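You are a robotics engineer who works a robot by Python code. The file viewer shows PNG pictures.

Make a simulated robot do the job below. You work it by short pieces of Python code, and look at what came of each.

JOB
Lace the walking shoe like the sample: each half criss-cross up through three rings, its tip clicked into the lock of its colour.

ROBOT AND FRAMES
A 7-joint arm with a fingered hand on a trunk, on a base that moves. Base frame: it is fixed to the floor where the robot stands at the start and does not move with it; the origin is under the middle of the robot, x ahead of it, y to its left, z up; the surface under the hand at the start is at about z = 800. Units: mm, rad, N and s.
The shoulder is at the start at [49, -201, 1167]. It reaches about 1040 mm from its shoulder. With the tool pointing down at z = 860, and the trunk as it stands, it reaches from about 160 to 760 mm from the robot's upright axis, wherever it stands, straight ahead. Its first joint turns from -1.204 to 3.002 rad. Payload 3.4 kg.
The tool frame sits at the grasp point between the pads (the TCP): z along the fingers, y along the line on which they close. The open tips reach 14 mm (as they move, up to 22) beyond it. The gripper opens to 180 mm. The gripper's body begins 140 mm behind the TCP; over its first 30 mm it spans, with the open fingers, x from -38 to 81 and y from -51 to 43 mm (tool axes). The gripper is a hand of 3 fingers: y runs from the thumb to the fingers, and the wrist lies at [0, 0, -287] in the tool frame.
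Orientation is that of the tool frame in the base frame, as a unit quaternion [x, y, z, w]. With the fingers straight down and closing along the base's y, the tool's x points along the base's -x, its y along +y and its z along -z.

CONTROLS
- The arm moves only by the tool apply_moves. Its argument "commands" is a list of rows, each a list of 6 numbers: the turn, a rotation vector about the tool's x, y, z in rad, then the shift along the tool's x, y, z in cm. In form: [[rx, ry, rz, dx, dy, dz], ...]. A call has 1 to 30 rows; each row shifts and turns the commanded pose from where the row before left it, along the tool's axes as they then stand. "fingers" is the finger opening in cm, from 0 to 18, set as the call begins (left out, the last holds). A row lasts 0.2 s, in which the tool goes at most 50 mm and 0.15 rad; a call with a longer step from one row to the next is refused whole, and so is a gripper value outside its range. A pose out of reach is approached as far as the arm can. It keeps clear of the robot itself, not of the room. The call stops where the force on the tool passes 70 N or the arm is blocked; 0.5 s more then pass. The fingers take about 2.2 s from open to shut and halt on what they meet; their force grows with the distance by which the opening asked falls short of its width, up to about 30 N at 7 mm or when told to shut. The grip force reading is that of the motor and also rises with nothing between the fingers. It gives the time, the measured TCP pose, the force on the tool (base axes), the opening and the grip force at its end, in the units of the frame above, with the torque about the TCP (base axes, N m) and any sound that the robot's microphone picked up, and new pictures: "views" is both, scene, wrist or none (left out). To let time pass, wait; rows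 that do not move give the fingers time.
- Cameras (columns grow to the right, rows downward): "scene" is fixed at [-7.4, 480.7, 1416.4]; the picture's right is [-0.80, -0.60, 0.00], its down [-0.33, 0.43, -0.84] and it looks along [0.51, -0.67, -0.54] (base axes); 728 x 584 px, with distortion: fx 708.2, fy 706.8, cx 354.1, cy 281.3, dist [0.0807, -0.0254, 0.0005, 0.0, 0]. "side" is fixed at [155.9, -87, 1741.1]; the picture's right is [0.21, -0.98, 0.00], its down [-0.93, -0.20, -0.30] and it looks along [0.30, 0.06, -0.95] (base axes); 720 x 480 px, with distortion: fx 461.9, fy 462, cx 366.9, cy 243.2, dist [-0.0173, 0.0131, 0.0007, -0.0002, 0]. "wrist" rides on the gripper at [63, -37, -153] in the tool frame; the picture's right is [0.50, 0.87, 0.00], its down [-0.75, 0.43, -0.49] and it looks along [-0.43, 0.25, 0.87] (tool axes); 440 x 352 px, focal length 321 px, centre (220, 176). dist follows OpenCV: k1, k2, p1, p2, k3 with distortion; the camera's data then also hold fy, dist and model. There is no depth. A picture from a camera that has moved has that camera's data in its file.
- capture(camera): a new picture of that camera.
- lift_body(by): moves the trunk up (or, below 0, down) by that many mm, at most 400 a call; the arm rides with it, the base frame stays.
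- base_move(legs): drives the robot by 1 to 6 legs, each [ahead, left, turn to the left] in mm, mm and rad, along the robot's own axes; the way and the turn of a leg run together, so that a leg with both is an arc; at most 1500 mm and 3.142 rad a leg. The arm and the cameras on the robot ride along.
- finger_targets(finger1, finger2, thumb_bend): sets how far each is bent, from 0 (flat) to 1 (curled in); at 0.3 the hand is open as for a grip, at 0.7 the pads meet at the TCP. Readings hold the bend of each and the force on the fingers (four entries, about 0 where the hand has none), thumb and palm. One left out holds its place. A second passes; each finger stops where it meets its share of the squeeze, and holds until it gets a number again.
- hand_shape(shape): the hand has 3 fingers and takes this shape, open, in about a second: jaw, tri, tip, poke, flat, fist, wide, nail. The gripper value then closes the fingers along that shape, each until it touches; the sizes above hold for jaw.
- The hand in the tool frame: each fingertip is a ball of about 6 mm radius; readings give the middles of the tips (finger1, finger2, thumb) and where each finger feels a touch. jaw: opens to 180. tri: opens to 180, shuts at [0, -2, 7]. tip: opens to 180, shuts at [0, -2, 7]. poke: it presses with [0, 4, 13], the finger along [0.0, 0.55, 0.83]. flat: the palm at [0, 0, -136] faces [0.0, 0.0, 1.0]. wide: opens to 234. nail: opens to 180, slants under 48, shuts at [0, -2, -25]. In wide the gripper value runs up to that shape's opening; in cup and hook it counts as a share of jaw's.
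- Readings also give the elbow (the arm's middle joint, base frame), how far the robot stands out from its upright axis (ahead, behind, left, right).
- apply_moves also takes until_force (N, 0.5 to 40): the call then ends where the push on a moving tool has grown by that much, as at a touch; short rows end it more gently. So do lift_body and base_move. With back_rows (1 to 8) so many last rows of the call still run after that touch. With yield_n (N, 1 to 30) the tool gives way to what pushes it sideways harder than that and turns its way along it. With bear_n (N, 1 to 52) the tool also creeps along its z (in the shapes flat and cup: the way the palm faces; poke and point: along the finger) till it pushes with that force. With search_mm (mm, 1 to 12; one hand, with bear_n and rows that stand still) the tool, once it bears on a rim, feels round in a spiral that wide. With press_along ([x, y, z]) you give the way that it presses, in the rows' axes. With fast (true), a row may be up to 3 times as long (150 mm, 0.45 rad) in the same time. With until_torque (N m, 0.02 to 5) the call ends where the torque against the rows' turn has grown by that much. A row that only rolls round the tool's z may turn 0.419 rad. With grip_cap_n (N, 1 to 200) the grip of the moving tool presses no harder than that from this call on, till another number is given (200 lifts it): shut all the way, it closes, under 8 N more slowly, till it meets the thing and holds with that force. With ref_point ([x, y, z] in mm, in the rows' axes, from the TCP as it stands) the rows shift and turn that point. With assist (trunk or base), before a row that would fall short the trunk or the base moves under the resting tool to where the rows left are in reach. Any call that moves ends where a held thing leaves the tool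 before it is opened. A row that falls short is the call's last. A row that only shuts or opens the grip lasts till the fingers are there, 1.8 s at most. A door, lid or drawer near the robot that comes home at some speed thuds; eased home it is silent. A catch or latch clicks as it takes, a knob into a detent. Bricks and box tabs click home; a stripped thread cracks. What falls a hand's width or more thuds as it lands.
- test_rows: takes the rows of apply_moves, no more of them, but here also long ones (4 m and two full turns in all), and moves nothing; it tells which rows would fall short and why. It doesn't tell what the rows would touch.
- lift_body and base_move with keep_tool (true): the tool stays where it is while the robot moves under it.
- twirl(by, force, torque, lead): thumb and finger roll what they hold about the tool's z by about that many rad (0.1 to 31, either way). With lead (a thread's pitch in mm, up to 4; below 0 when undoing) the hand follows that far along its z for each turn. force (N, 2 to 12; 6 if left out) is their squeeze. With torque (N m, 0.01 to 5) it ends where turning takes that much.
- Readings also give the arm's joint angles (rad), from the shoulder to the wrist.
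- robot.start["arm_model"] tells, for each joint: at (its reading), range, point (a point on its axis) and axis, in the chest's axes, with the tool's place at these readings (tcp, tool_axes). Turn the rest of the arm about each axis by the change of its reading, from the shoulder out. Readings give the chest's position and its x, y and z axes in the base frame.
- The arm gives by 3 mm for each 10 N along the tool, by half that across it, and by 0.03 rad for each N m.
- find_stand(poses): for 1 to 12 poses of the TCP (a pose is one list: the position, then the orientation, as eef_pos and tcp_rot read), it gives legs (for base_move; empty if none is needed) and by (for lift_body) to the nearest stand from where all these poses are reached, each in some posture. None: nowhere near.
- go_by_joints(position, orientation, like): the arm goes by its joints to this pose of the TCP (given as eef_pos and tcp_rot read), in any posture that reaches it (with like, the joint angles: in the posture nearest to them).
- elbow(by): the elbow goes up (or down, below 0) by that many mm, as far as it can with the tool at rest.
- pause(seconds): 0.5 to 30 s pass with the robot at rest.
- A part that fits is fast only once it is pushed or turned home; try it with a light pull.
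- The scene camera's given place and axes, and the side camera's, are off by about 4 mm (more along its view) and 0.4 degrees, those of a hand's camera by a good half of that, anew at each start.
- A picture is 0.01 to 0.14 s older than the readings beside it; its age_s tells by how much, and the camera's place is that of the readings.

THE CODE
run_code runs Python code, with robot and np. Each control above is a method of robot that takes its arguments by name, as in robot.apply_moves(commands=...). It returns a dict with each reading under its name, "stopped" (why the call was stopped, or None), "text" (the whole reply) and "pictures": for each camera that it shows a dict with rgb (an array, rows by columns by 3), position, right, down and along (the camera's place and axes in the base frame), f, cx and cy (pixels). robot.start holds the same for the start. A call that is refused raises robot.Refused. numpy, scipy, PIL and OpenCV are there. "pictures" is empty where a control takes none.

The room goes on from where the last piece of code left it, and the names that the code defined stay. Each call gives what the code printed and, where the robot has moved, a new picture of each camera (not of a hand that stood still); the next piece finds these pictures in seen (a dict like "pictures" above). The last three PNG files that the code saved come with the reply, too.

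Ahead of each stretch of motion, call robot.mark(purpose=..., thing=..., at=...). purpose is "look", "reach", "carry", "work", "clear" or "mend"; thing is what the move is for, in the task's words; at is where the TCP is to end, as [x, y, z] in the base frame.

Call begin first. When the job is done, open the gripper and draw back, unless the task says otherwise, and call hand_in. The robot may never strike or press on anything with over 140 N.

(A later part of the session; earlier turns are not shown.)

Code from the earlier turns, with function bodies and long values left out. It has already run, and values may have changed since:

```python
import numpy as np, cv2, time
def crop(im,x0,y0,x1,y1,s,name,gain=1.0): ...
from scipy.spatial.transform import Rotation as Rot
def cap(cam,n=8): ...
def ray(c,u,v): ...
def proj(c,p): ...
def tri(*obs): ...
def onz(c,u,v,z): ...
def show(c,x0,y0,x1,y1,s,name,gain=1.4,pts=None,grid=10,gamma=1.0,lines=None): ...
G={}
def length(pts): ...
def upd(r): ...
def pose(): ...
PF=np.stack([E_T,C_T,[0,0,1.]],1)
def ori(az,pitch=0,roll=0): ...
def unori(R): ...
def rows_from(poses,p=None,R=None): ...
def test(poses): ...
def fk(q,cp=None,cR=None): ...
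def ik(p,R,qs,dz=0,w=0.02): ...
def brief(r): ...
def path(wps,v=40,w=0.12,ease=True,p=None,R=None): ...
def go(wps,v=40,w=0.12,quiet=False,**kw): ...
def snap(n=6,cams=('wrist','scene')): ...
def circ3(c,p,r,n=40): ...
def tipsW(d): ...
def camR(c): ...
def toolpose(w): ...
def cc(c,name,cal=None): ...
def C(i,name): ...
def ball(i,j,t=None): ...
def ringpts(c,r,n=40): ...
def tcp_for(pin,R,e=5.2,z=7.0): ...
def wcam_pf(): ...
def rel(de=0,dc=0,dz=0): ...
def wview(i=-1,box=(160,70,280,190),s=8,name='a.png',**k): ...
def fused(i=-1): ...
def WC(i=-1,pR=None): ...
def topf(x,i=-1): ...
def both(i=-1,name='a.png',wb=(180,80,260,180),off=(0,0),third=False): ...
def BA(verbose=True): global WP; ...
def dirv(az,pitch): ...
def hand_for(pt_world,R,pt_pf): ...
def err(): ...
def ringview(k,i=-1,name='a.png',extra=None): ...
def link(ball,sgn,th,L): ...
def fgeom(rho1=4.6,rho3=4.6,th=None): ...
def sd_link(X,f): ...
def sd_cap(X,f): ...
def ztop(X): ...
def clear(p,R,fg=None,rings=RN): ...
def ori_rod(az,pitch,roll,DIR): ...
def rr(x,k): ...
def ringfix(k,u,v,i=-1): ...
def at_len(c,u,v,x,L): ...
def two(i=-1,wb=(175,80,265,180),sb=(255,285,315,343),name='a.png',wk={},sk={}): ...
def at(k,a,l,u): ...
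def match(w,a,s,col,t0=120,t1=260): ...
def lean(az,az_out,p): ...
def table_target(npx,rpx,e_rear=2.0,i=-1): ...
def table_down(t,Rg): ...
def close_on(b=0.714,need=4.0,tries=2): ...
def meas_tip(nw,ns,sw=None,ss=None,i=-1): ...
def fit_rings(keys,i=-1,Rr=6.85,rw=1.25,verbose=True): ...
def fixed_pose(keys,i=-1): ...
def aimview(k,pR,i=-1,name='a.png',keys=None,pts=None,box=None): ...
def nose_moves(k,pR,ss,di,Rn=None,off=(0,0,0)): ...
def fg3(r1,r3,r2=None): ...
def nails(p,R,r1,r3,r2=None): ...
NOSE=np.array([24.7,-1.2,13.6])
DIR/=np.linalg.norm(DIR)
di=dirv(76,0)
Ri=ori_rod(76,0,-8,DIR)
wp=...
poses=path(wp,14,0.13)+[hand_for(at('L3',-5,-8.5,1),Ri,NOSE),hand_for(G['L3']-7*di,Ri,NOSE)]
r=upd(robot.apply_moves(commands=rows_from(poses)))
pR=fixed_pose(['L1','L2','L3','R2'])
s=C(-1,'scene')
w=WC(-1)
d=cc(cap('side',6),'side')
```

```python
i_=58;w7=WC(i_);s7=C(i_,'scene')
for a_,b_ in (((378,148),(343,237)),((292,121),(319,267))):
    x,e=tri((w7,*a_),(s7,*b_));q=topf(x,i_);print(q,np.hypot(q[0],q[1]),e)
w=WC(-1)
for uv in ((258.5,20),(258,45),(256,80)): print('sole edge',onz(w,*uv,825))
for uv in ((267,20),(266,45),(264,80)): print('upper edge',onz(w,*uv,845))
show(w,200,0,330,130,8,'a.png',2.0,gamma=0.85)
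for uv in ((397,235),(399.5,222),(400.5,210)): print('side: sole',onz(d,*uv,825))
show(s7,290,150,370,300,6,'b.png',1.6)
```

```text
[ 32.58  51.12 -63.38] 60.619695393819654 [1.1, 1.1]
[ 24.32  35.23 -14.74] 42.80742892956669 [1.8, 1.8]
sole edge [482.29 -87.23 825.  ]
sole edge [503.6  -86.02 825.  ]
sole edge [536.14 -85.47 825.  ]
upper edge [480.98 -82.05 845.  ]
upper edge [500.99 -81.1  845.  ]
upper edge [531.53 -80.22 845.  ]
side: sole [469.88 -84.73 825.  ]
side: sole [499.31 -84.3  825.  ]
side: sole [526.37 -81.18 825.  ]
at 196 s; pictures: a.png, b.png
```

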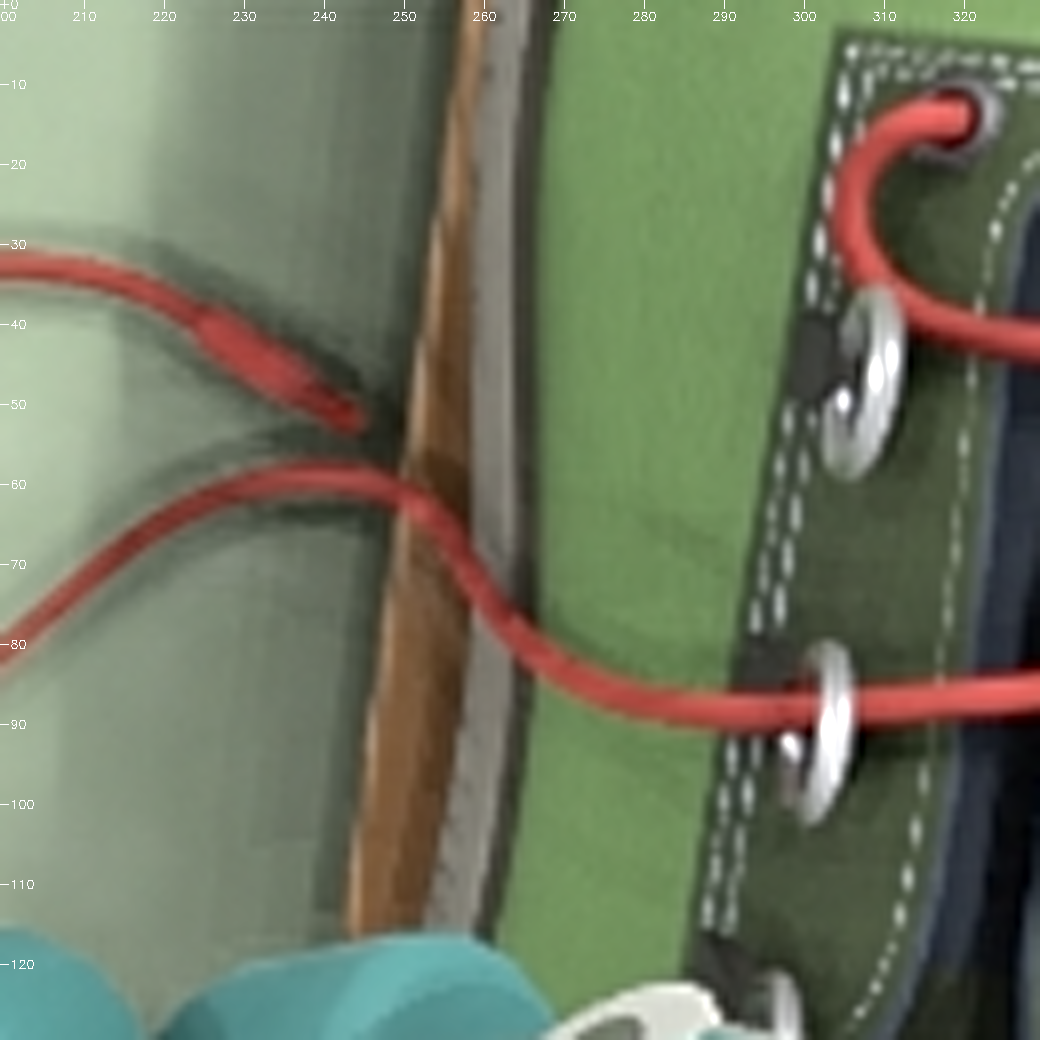

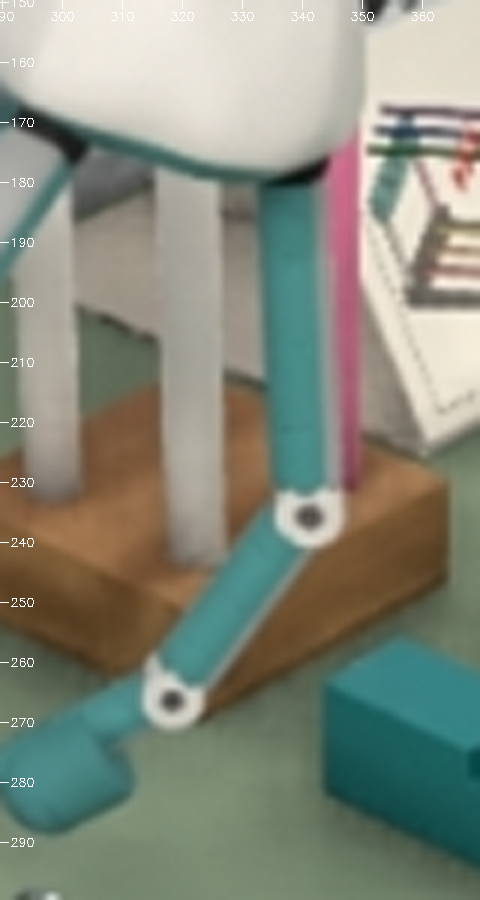

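```python
for uv in ((224,38),(212,34),(198,32.5),(183,36),(170,45),(162,60),(162,75),(168,85),(180,89),(195,84),(210,72),(225,61),(240,59)): print(uv,onz(w,*uv,801.5))
for uv in ((467,305),(486,204),(488,306),(506,204)): print('block',onz(d,*uv,800),onz(d,*uv,828))
x,e=tri((w,40,55),(d,489,204.5));print(x,e)
show(w,20,0,120,130,8,'a.png',2.0)
```

```text
(224, 38) [ 500.64 -118.13  801.5 ]
(212, 34) [ 497.19 -130.23  801.5 ]
(198, 32.5) [ 496.1  -144.21  801.5 ]
(183, 36) [ 499.63 -159.29  801.5 ]
(170, 45) [ 508.34 -172.81  801.5 ]
(162, 60) [ 523.06 -181.93  801.5 ]
(162, 75) [ 538.27 -182.96  801.5 ]
(168, 85) [ 548.65 -177.21  801.5 ]
(180, 89) [ 552.67 -164.46  801.5 ]
(195, 84) [ 546.97 -148.11  801.5 ]
(210, 72) [ 534.11 -132.04  801.5 ]
(225, 61) [ 522.69 -116.51  801.5 ]
(240, 59) [ 520.39 -101.03  801.5 ]
block [ 360.88 -253.86  800.  ] [ 354.77 -248.88  828.  ]
block [ 590.52 -261.57  800.  ] [ 577.56 -256.36  828.  ]
block [ 367.97 -296.24  800.  ] [ 361.66 -289.99  828.  ]
block [ 599.96 -304.55  800.  ] [ 586.72 -298.06  828.  ]
[ 501.75 -227.38  970.32] [11.6, 11.6]
at 196 s; pictures: a.png
```

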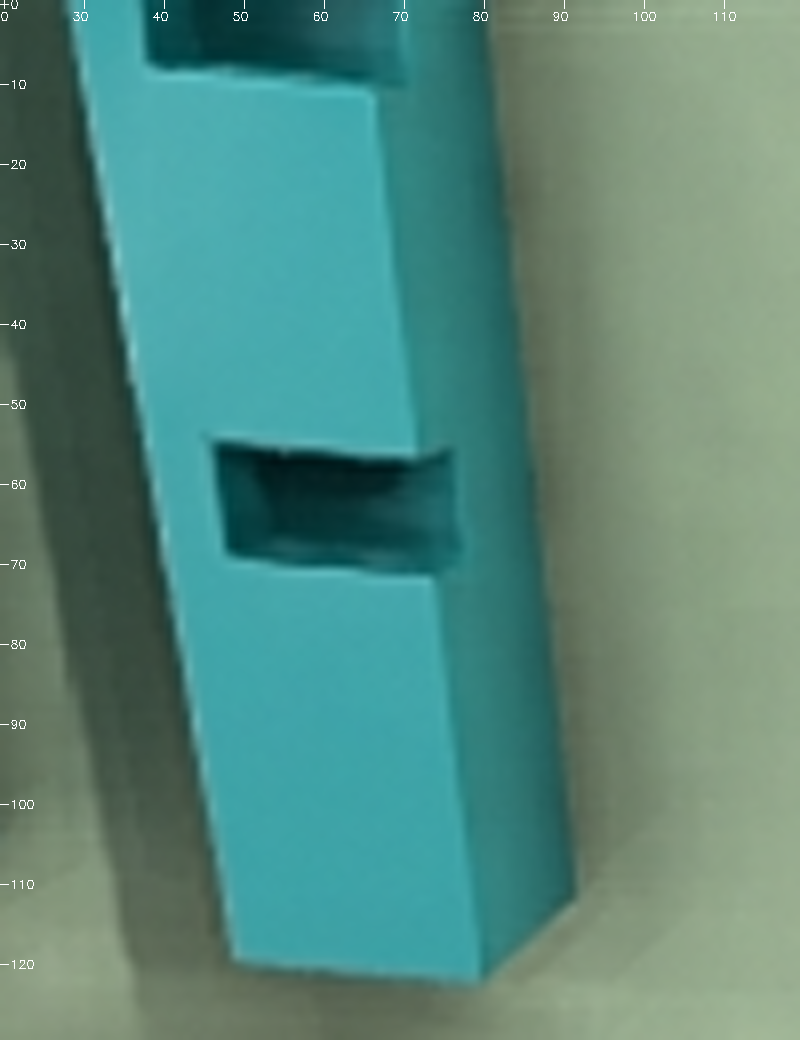

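```python
Rk=ori(160);t=np.array([511,-172.8,815.4])
robot.mark(purpose='mend',thing='red lace on the table',at=[475.4,-205.,815.6])
r=upd(robot.finger_targets(finger1=0.665,thumb_bend=0.665))
r=go([(t+[4,2,70],ori(164)),(t+[0,0,8],Rk)],v=32,quiet=True)
r=upd(robot.apply_moves(commands=rows_from([(t+[0,0,z],Rk) for z in (4,2,0.8,0,-0.8,-1.6,-2.4)]),until_force=2.0));brief(r)
snap(3,('wrist',));wview(box=(150,80,290,200),s=6,name='a.png')
```

```text
t 200.9 stop stopped in row 7: the force on the tool changed by as much as was asked; the commanded pose now lies on the row's line, as far along as the tool got pos [ 508.5 -169.7  815.2] ori [159.95  -0.     0.  ] F [-0.1, -0.2, 1.6] w 11.8 bend [0.66, 0.23, 0.66] ff [0.0, 0.0, 0.0, 0.2, 2.1, 0.0]
   tips [[12.6, 8.1, 7.3], [-93.8, 53.2, 3.0], [-0.5, -16.5, 8.9]] q [ 1.22  0.73 -1.85  1.83  1.15 -1.17  0.53]
    touch: [-, -, [0.4, -17.6, 13.9]] | joints allow a turn about the tool's z of: [2.618, -3.665] | stopped in row 7: the force on the tool changed by as much as was asked; the commanded pose now lies on the row's line, as far along as the tool got
snap 86
at 201 s; pictures: scene, wrist, side, a.png
```

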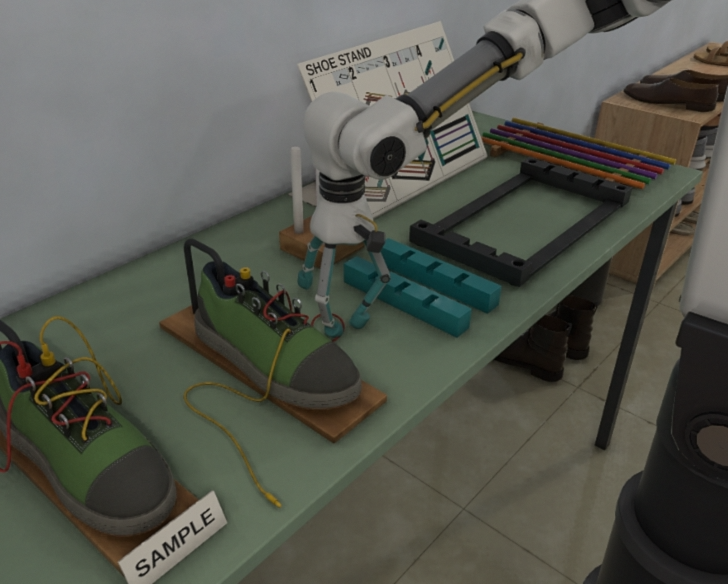

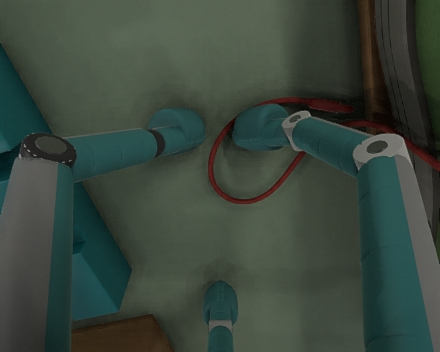

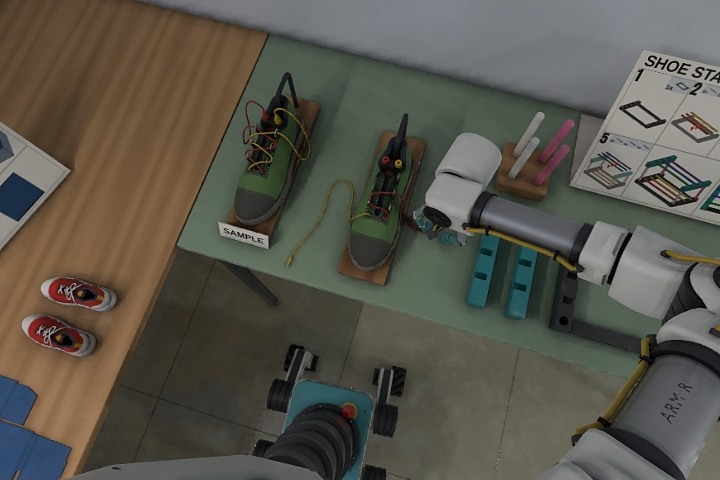

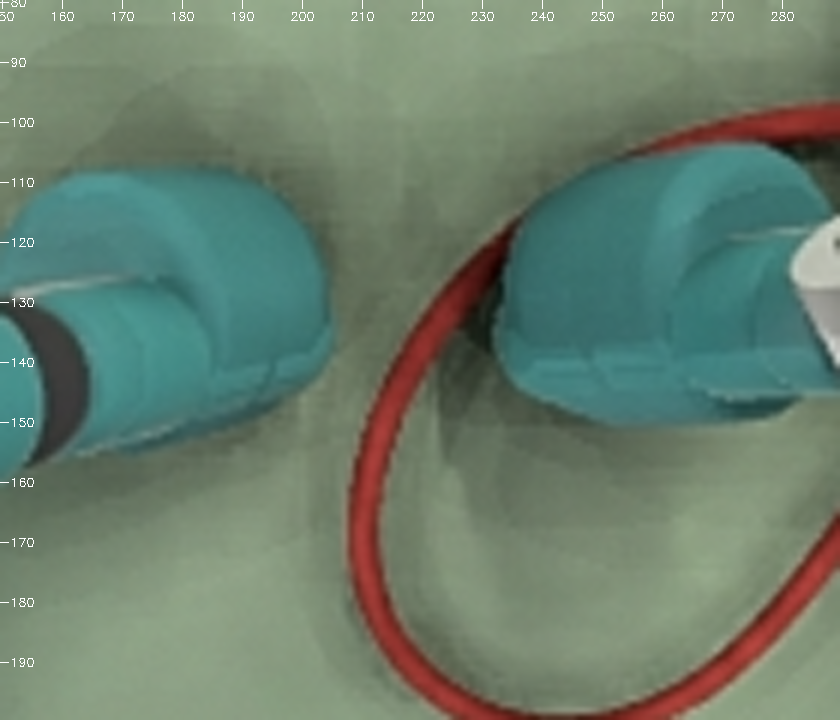

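```python
p,R=pose();R2_=R@PF@Rot.from_euler('x',2.5,degrees=True).as_matrix()@PF.T
tgt=p+50*dirv(225,0)+[0,0,0.8]
poses=[(p+[0,0,0.8],R2_)]+path([(tgt,R2_)],8,p=p+[0,0,0.8],R=R2_)
r=upd(robot.apply_moves(commands=rows_from(poses)));brief(r)
snap(3,('wrist','side'));wview(box=(150,60,440,300),s=4,name='a.png')
```

```text
t 203.2 stop None pos [ 473.4 -206.   815.3] ori [159.84  -0.07   2.18] F [0.5, 0.6, 0.1] w 11.8 bend [0.66, 0.23, 0.65] ff [0.1, 0.0, 0.0, 0.0, 0.0, 0.0]
   tips [[12.6, 8.1, 7.3], [-93.8, 53.2, 3.0], [-0.1, -16.4, 7.1]] q [ 1.21  0.83 -1.87  1.94  1.11 -1.2   0.55]
    joints allow a turn about the tool's z of: [2.618, -3.665]
snap 87
at 203 s; pictures: scene, wrist, side, a.png
```

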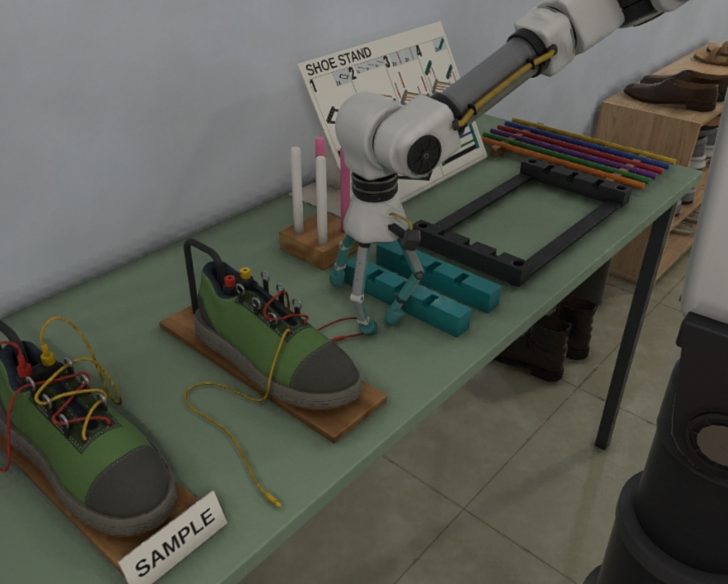

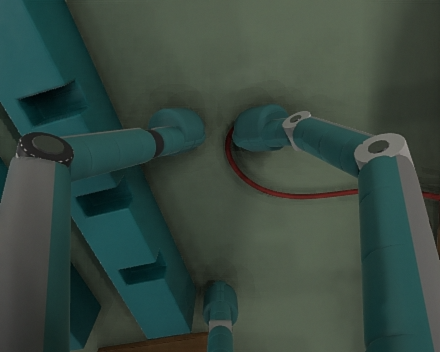

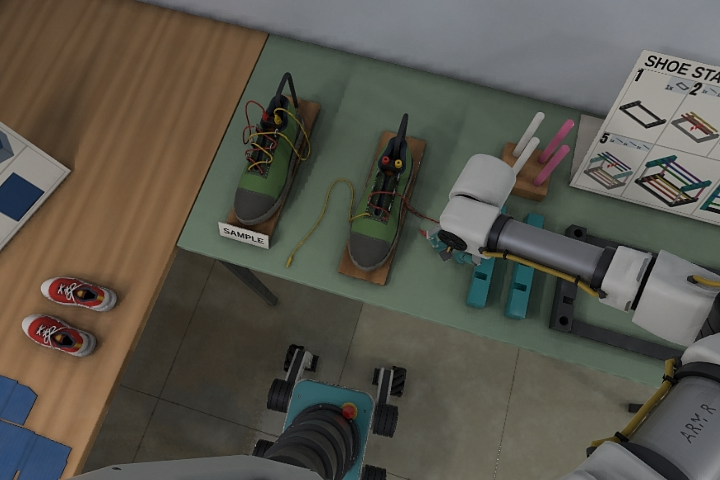

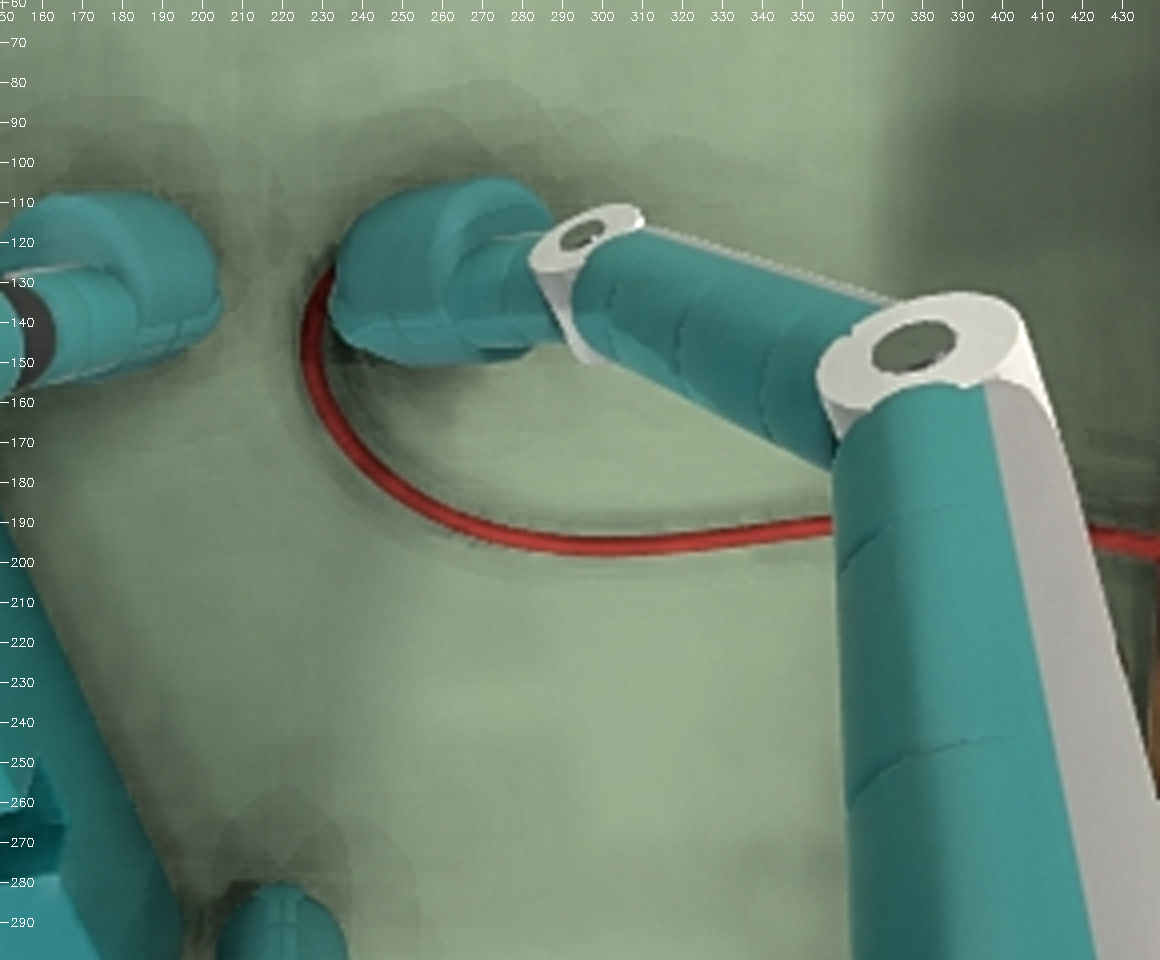

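```python
s=cc(cap('scene',6),'scene');show(s,315,310,385,355,16,'a.png',1.8)
d=C(-1,'side');show(d,405,215,450,255,20,'b.png',1.8)
```

```text
at 203 s; pictures: a.png, b.png
```

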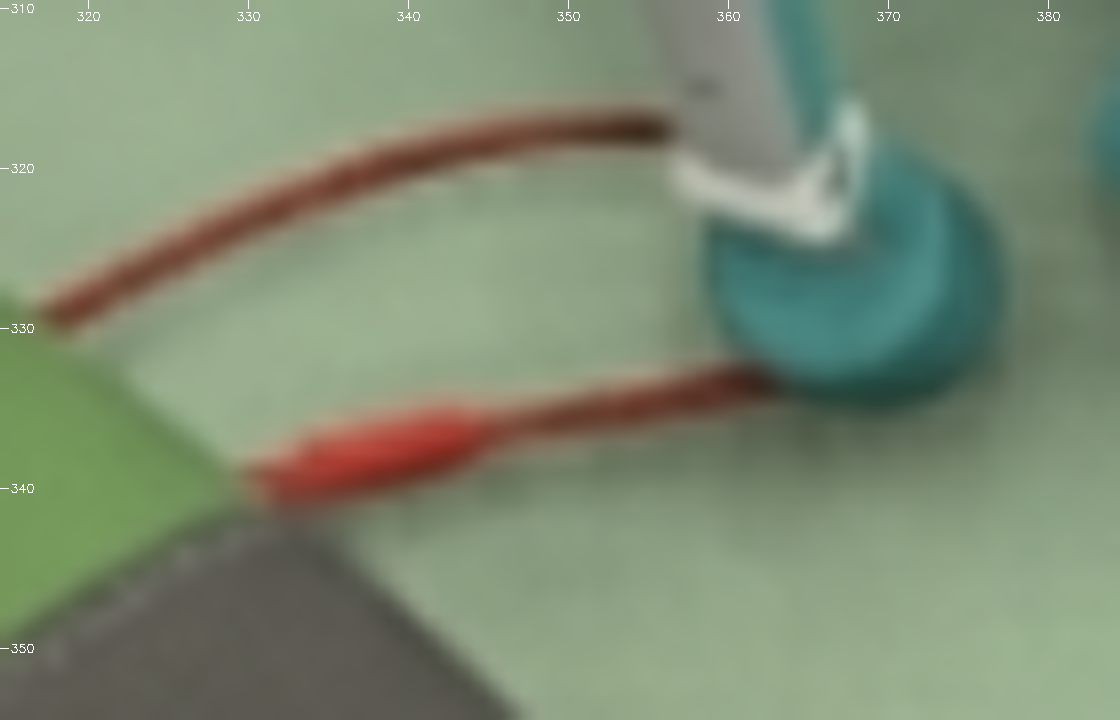

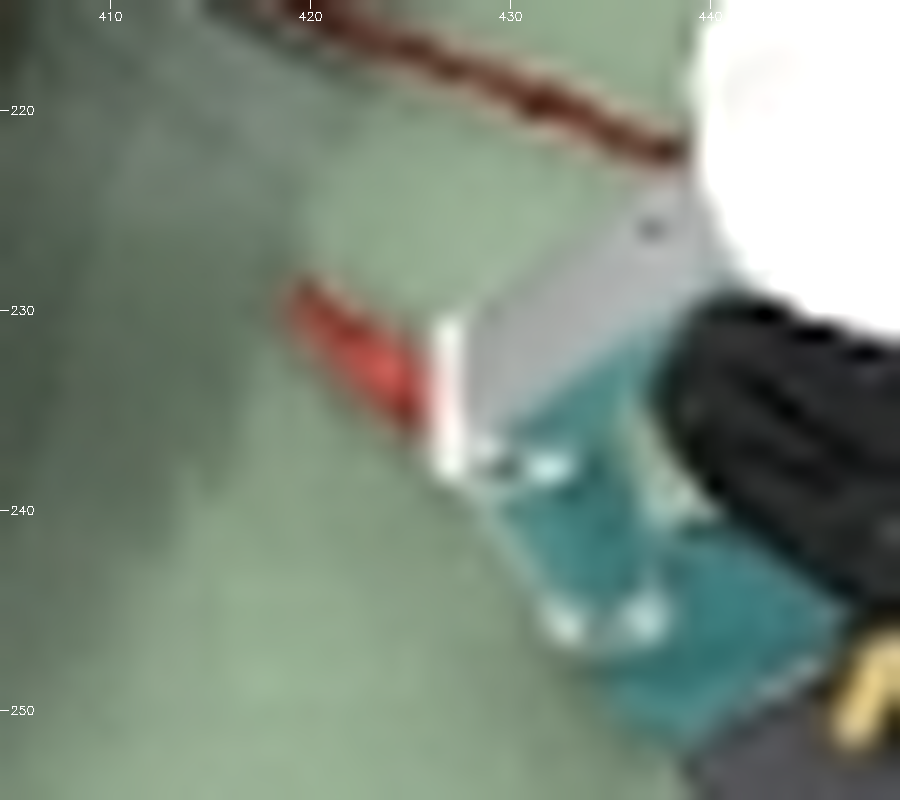

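```python
b=onz(s,345,336.4,803);n=onz(s,331,339.2,803);n2=onz(d,418.7,229,803);print(b,n,n2)
az=np.degrees(np.arctan2(*(n-b)[1::-1]));print(az)
Rg=ori(az);t=b-2*dirv(az,0);t[2]=815
for nm,q in (('thumb joint',[22,-38,-17]),('thumb mid',[30,-52,-63]),('f2',[-108,0,3]),('f2 b.3',[-96,0,7])): print(nm,t+Rg@PF@np.array(q,float))
test([(np.array([478,-190,860.]),ori(150)),(np.array([480,-160,860.]),ori(100)),(t+[0,0,25],Rg)])
```

```text
[ 486.83 -149.27  803.  ] [ 498.5  -131.95  803.  ] [ 500.69 -127.54  803.  ]
56.033288453323884
thumb joint [ 466.49 -111.45  832.  ]
thumb mid [459.35 -96.99 878.  ]
f2 [ 425.37 -240.5   812.  ]
f2 b.3 [ 432.08 -230.55  808.  ]
every row is in reach
fingertips at the last pose, as now bent (base frame): [[500.0, -153.0, 832.0], [425.0, -240.0, 837.0], [478.0, -137.0, 832.0]]
at 203 s; pictures: scene, wrist, side
```

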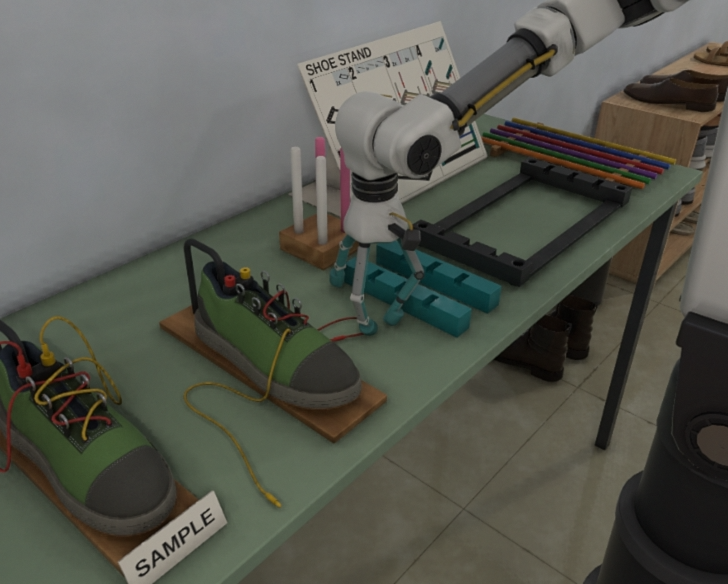

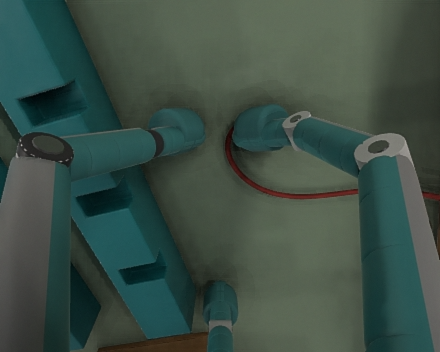

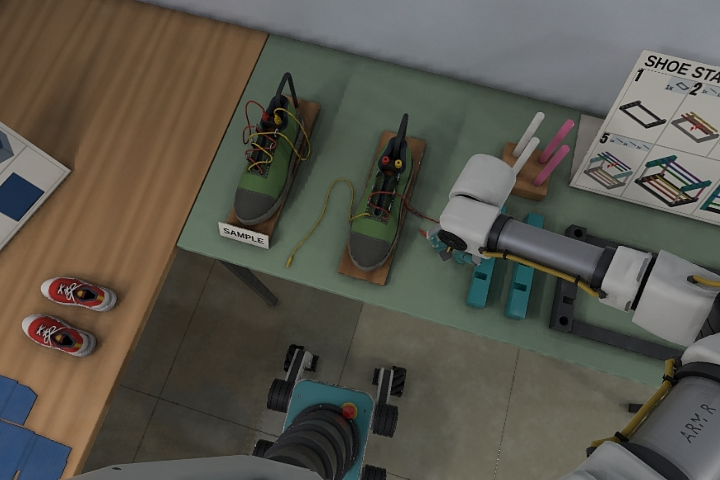

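```python
p,R=pose()
robot.mark(purpose='reach',thing='red tip by its sleeve',at=[float(x) for x in t])
u_=p+9*dirv(40,0)+[0,0,1.5]
poses=[(p+4*dirv(40,0)+[0,0,0.6],R),(u_,R)]+path([(u_+[2,1,12],R),(np.array([483,-185,862.]),ori(148)),(np.array([485,-156,866.]),ori(75)),(t+[0,0,40],ori(57)),(t+[0,0,12],Rg)],22,0.14,p=u_,R=R)
print(len(poses))
r=upd(robot.apply_moves(commands=rows_from(poses)));brief(r)
snap(6,('wrist',));wview(box=(180,70,260,170),s=9)
```

```text
18
t 207.5 stop None pos [ 484.3 -149.1  826.3] ori [56.13  0.24 -0.09] F [0.6, 0.5, 0.9] w 11.8 bend [0.66, 0.23, 0.65] ff [0.1, 0.0, 0.0, 0.0, 0.1, 0.1]
   tips [[12.6, 8.1, 7.3], [-93.8, 53.2, 3.0], [-0.1, -16.4, 7.1]] q [ 1.06  0.74 -1.64  1.92  1.06 -1.33  2.36]
    joints allow a turn about the tool's z of: [0.698, -5.585]
snap 88
at 207 s; pictures: scene, wrist, side, a.png
```

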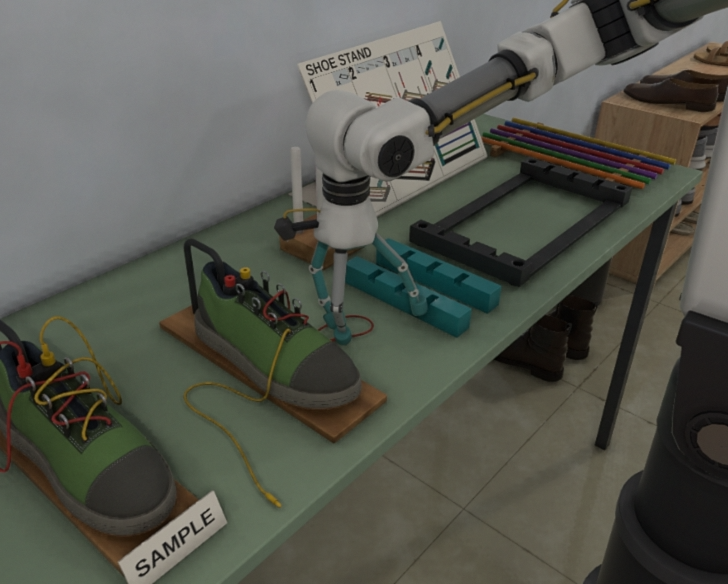

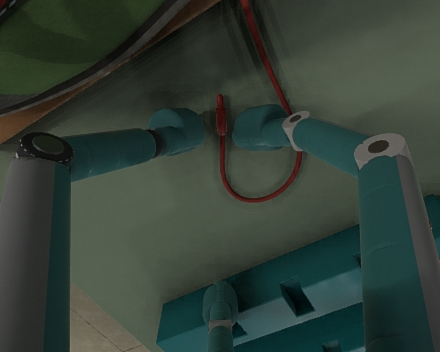

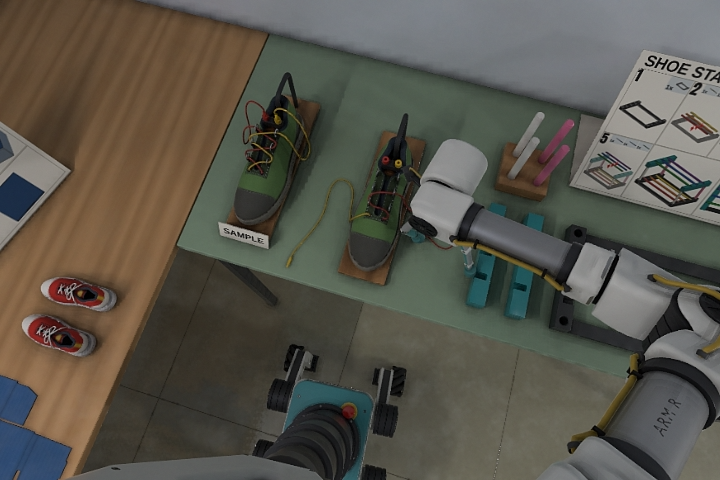

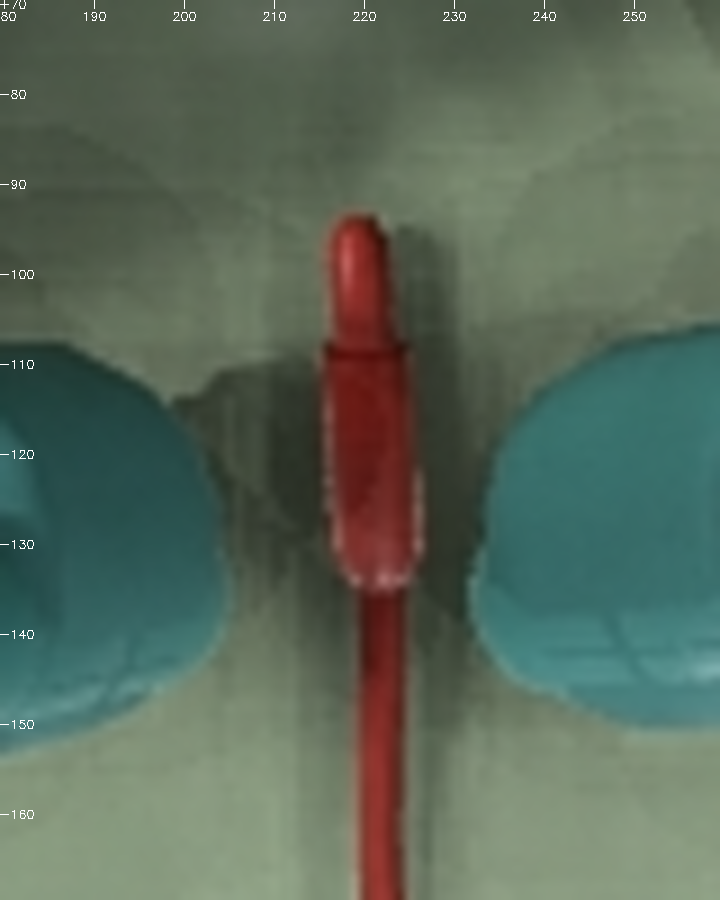

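```python
t,Rg=table_target((219,93.3),(221.8,135))
def table_down2(t,Rg,z0=4):
    poses=path([(t+[0,0,z0],Rg)],6,0.06)+[(t+[0,0,z],Rg) for z in (2,0.8,0,-0.7,-1.4,-2.1,-2.8)]
    r=upd(robot.apply_moves(commands=rows_from(poses),until_force=1.8));brief(r)
    f=r['finger forces'][0]+r['finger forces'][4]
    if f>0.7:
        p,R=pose();r=upd(robot.apply_moves(commands=rows_from([(p+[0,0,min(0.4*f,1.5)],R)]*2)));brief(r)
    return r
r=table_down2(t,Rg)
snap(6,('wrist',));print(fused()[0])
wview(box=(180,85,260,185),s=9,pts=np.array([[219.2,97.5],[219.2,141.5]]))
```

```text
tip length 25.1 az 59.8 tcp [ 485.31 -151.43  815.2 ]
t 209.6 stop stopped in row 8: the force on the tool changed by as much as was asked; the commanded pose now lies on the row's line, as far along as the tool got pos [ 485.4 -151.2  814.4] ori [59.8   0.    0.16] F [-0.8, 0.5, 3.4] w 11.3 bend [0.66, 0.23, 0.67] ff [0.7, 0.0, 0.1, 0.0, 2.5, 0.0]
   tips [[12.9, 7.8, 8.2], [-93.8, 53.2, 3.0], [0.0, -15.1, 8.0]] q [ 1.05  0.74 -1.65  1.89  1.05 -1.3   2.29]
    touch: [[12.5, 8.2, 14.7], -, [-0.4, -16.7, 14.6]] | joints allow a turn about the tool's z of: [2.094, -5.585] | stopped in row 8: the force on the tool changed by as much as was asked; the commanded pose now lies on the row's line, as far along as the tool got
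t 210.5 stop stopped in row 2: the held thing left the tool; the commanded pose is now the measured one pos [ 485.6 -152.5  814.9] ori [59.8   0.16  0.16] F [-0.2, 0.1, -0.4] w 12.3 bend [0.65, 0.23, 0.66] ff [0.0, 0.0, 0.1, 0.0, 0.0, 0.0]
   tips [[14.3, 7.7, 7.2], [-93.8, 53.2, 3.0], [-0.4, -14.8, 8.1]] q [ 1.05  0.74 -1.65  1.89  1.05 -1.3   2.29]
    joints allow a turn about the tool's z of: [2.094, -5.411] | stopped in row 2: the held thing left the tool; the commanded pose is now the measured one
snap 89
[ 485.96 -152.63  814.53]
at 210 s; pictures: scene, wrist, side, a.png
```

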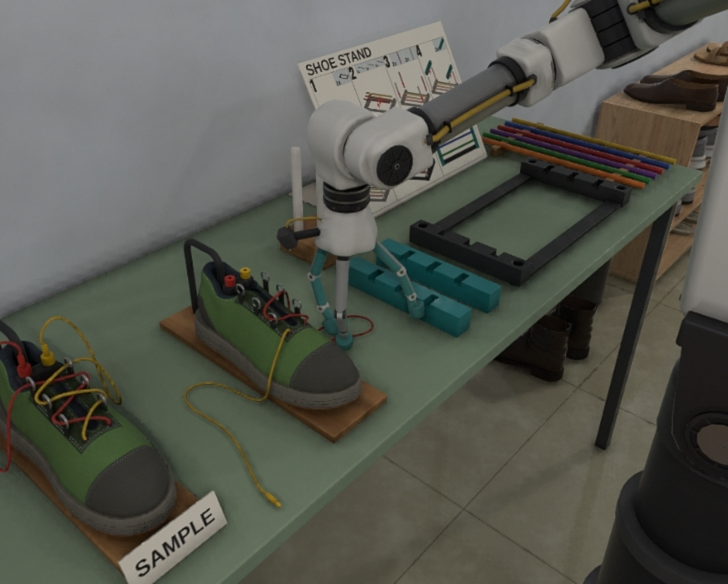

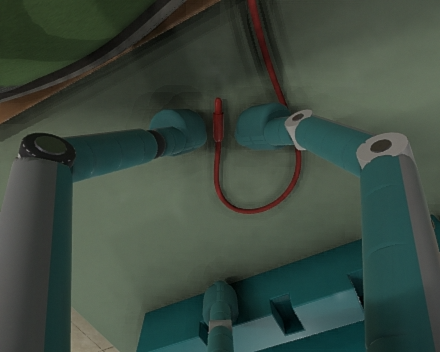

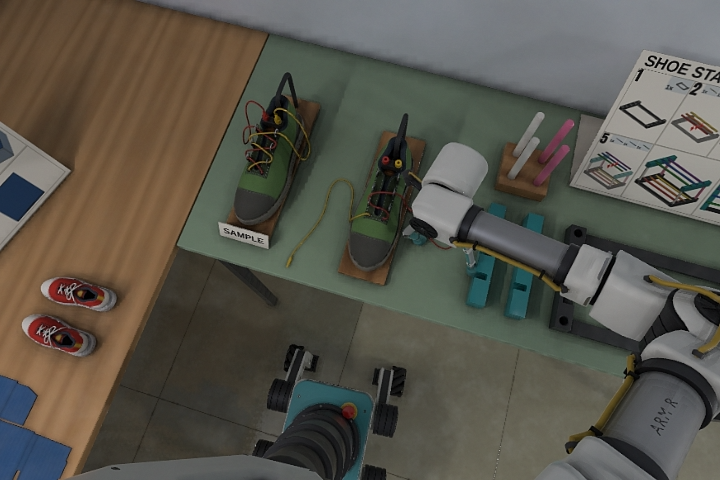

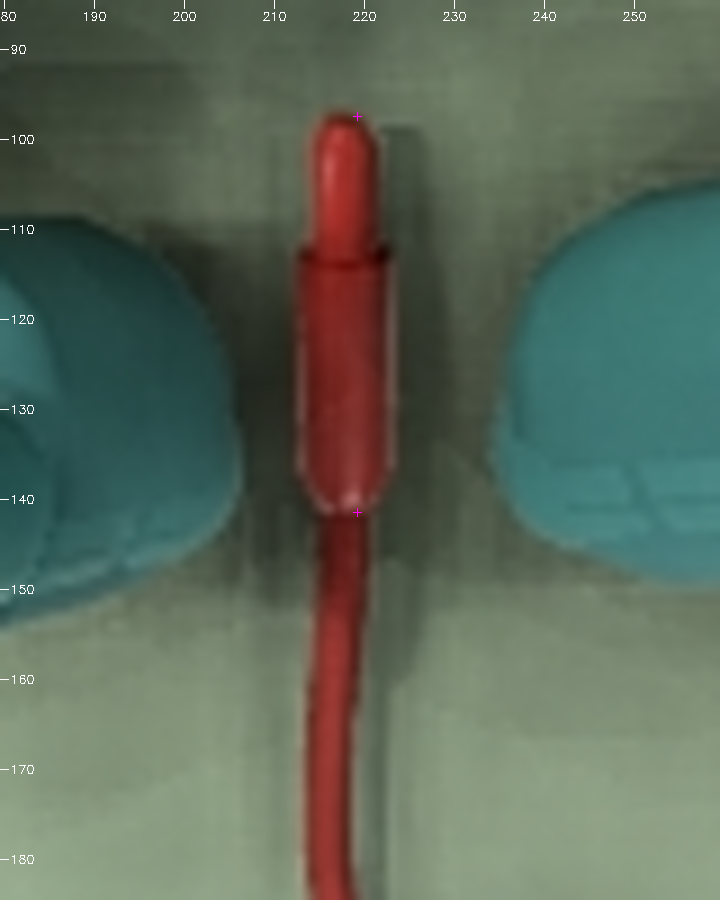

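```python
r=upd(robot.finger_targets(finger1=0.715,thumb_bend=0.715));brief(r);print(np.array(r['fingertips'])@PF)
snap(3,('wrist',));wview(box=(180,85,260,185),s=9)
```

```text
t 211.8 stop None pos [ 487.8 -151.9  815.7] ori [59.8   0.08  0.08] F [1.3, -0.6, 2.1] w 0.0 bend [0.7, 0.23, 0.71] ff [5.2, 0.1, 0.0, 0.0, 4.7, 0.0]
   tips [[4.9, 3.6, 6.8], [-93.8, 53.2, 3.0], [0.2, -3.6, 5.8]] q [ 1.05  0.74 -1.65  1.89  1.05 -1.3   2.29]
    mean force: [0.22, -0.14, 1.06] | touch: [[3.7, -0.2, 11.4], -, [3.0, -1.5, 10.8]]
[[   2.44    5.57    6.8 ]
 [-107.83   -0.83    3.  ]
 [   1.97   -3.02    5.8 ]]
snap 90
at 212 s; pictures: scene, wrist, side, a.png
```

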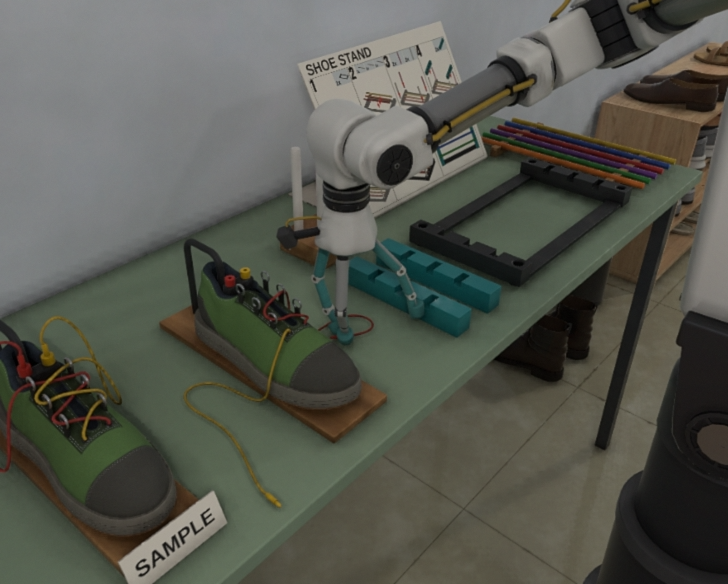

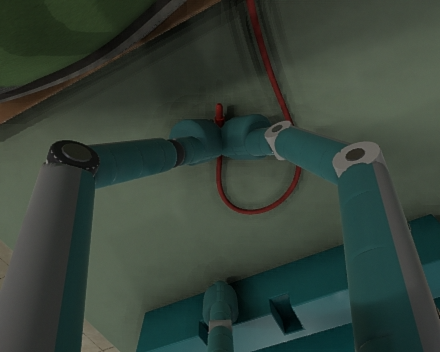

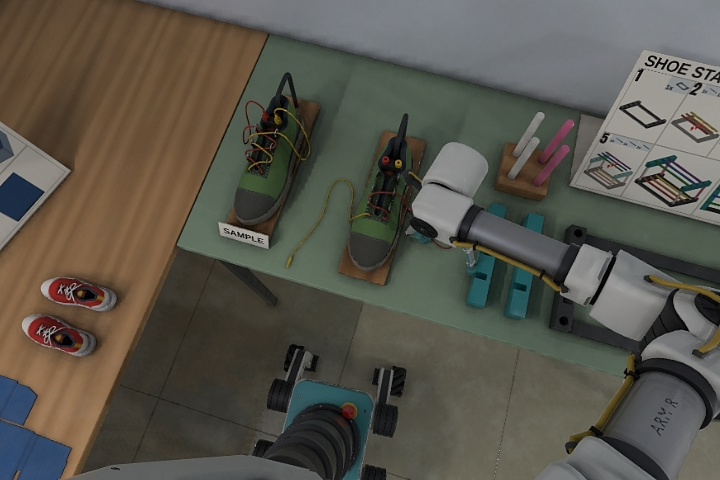

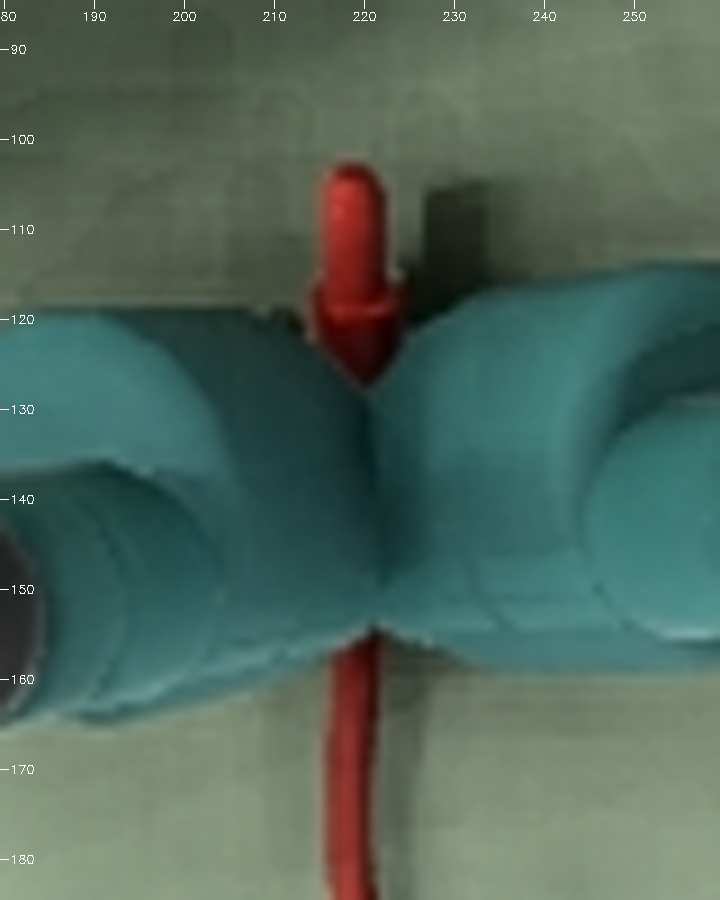

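```python
p,R=pose()
wp=[(p+[0,0,25],R),(np.array([505,-165,920.]),ori(64,4,0)),(np.array([530,-145,1000.]),ori(72,12,-3)),(np.array([538,-100,990.]),ori(76,18,-6))]
poses=[(p+[0,0,3],R)]+path(wp,28,0.1,p=p+[0,0,3],R=R)
robot.mark(purpose='carry',thing='red tip to third left ring',at=[538.,-100.,990.])
r=upd(robot.apply_moves(commands=rows_from(poses)));brief(r);print(np.array(r['fingertips'])@PF)
snap(5,('wrist','scene'))
both(name='b.png')
s=C(-1,'scene');show(s,235,195,385,365,5,'a.png',1.7,gamma=0.9)
```

```text
t 214.5 stop None pos [ 537.9 -100.7  989.4] ori [76.05 17.98 -5.65] F [0.2, -0.4, -0.1] w 0.0 bend [0.7, 0.23, 0.71] ff [6.0, 0.0, 0.0, 0.0, 5.9, 0.0]
   tips [[4.9, 3.6, 6.8], [-93.2, 52.4, 2.8], [0.2, -3.6, 5.8]] q [ 1.37  0.45 -1.63  1.85  1.28 -1.8   2.16]
    touch: [[4.8, -1.1, 12.2], -, [2.8, -3.8, 11.8]] | joints allow a turn about the tool's z of: [0.873, -5.061]
[[   2.44    5.57    6.8 ]
 [-106.91   -1.22    2.8 ]
 [   1.97   -3.02    5.8 ]]
snap 91
at 215 s; pictures: scene, wrist, side, b.png, a.png
```

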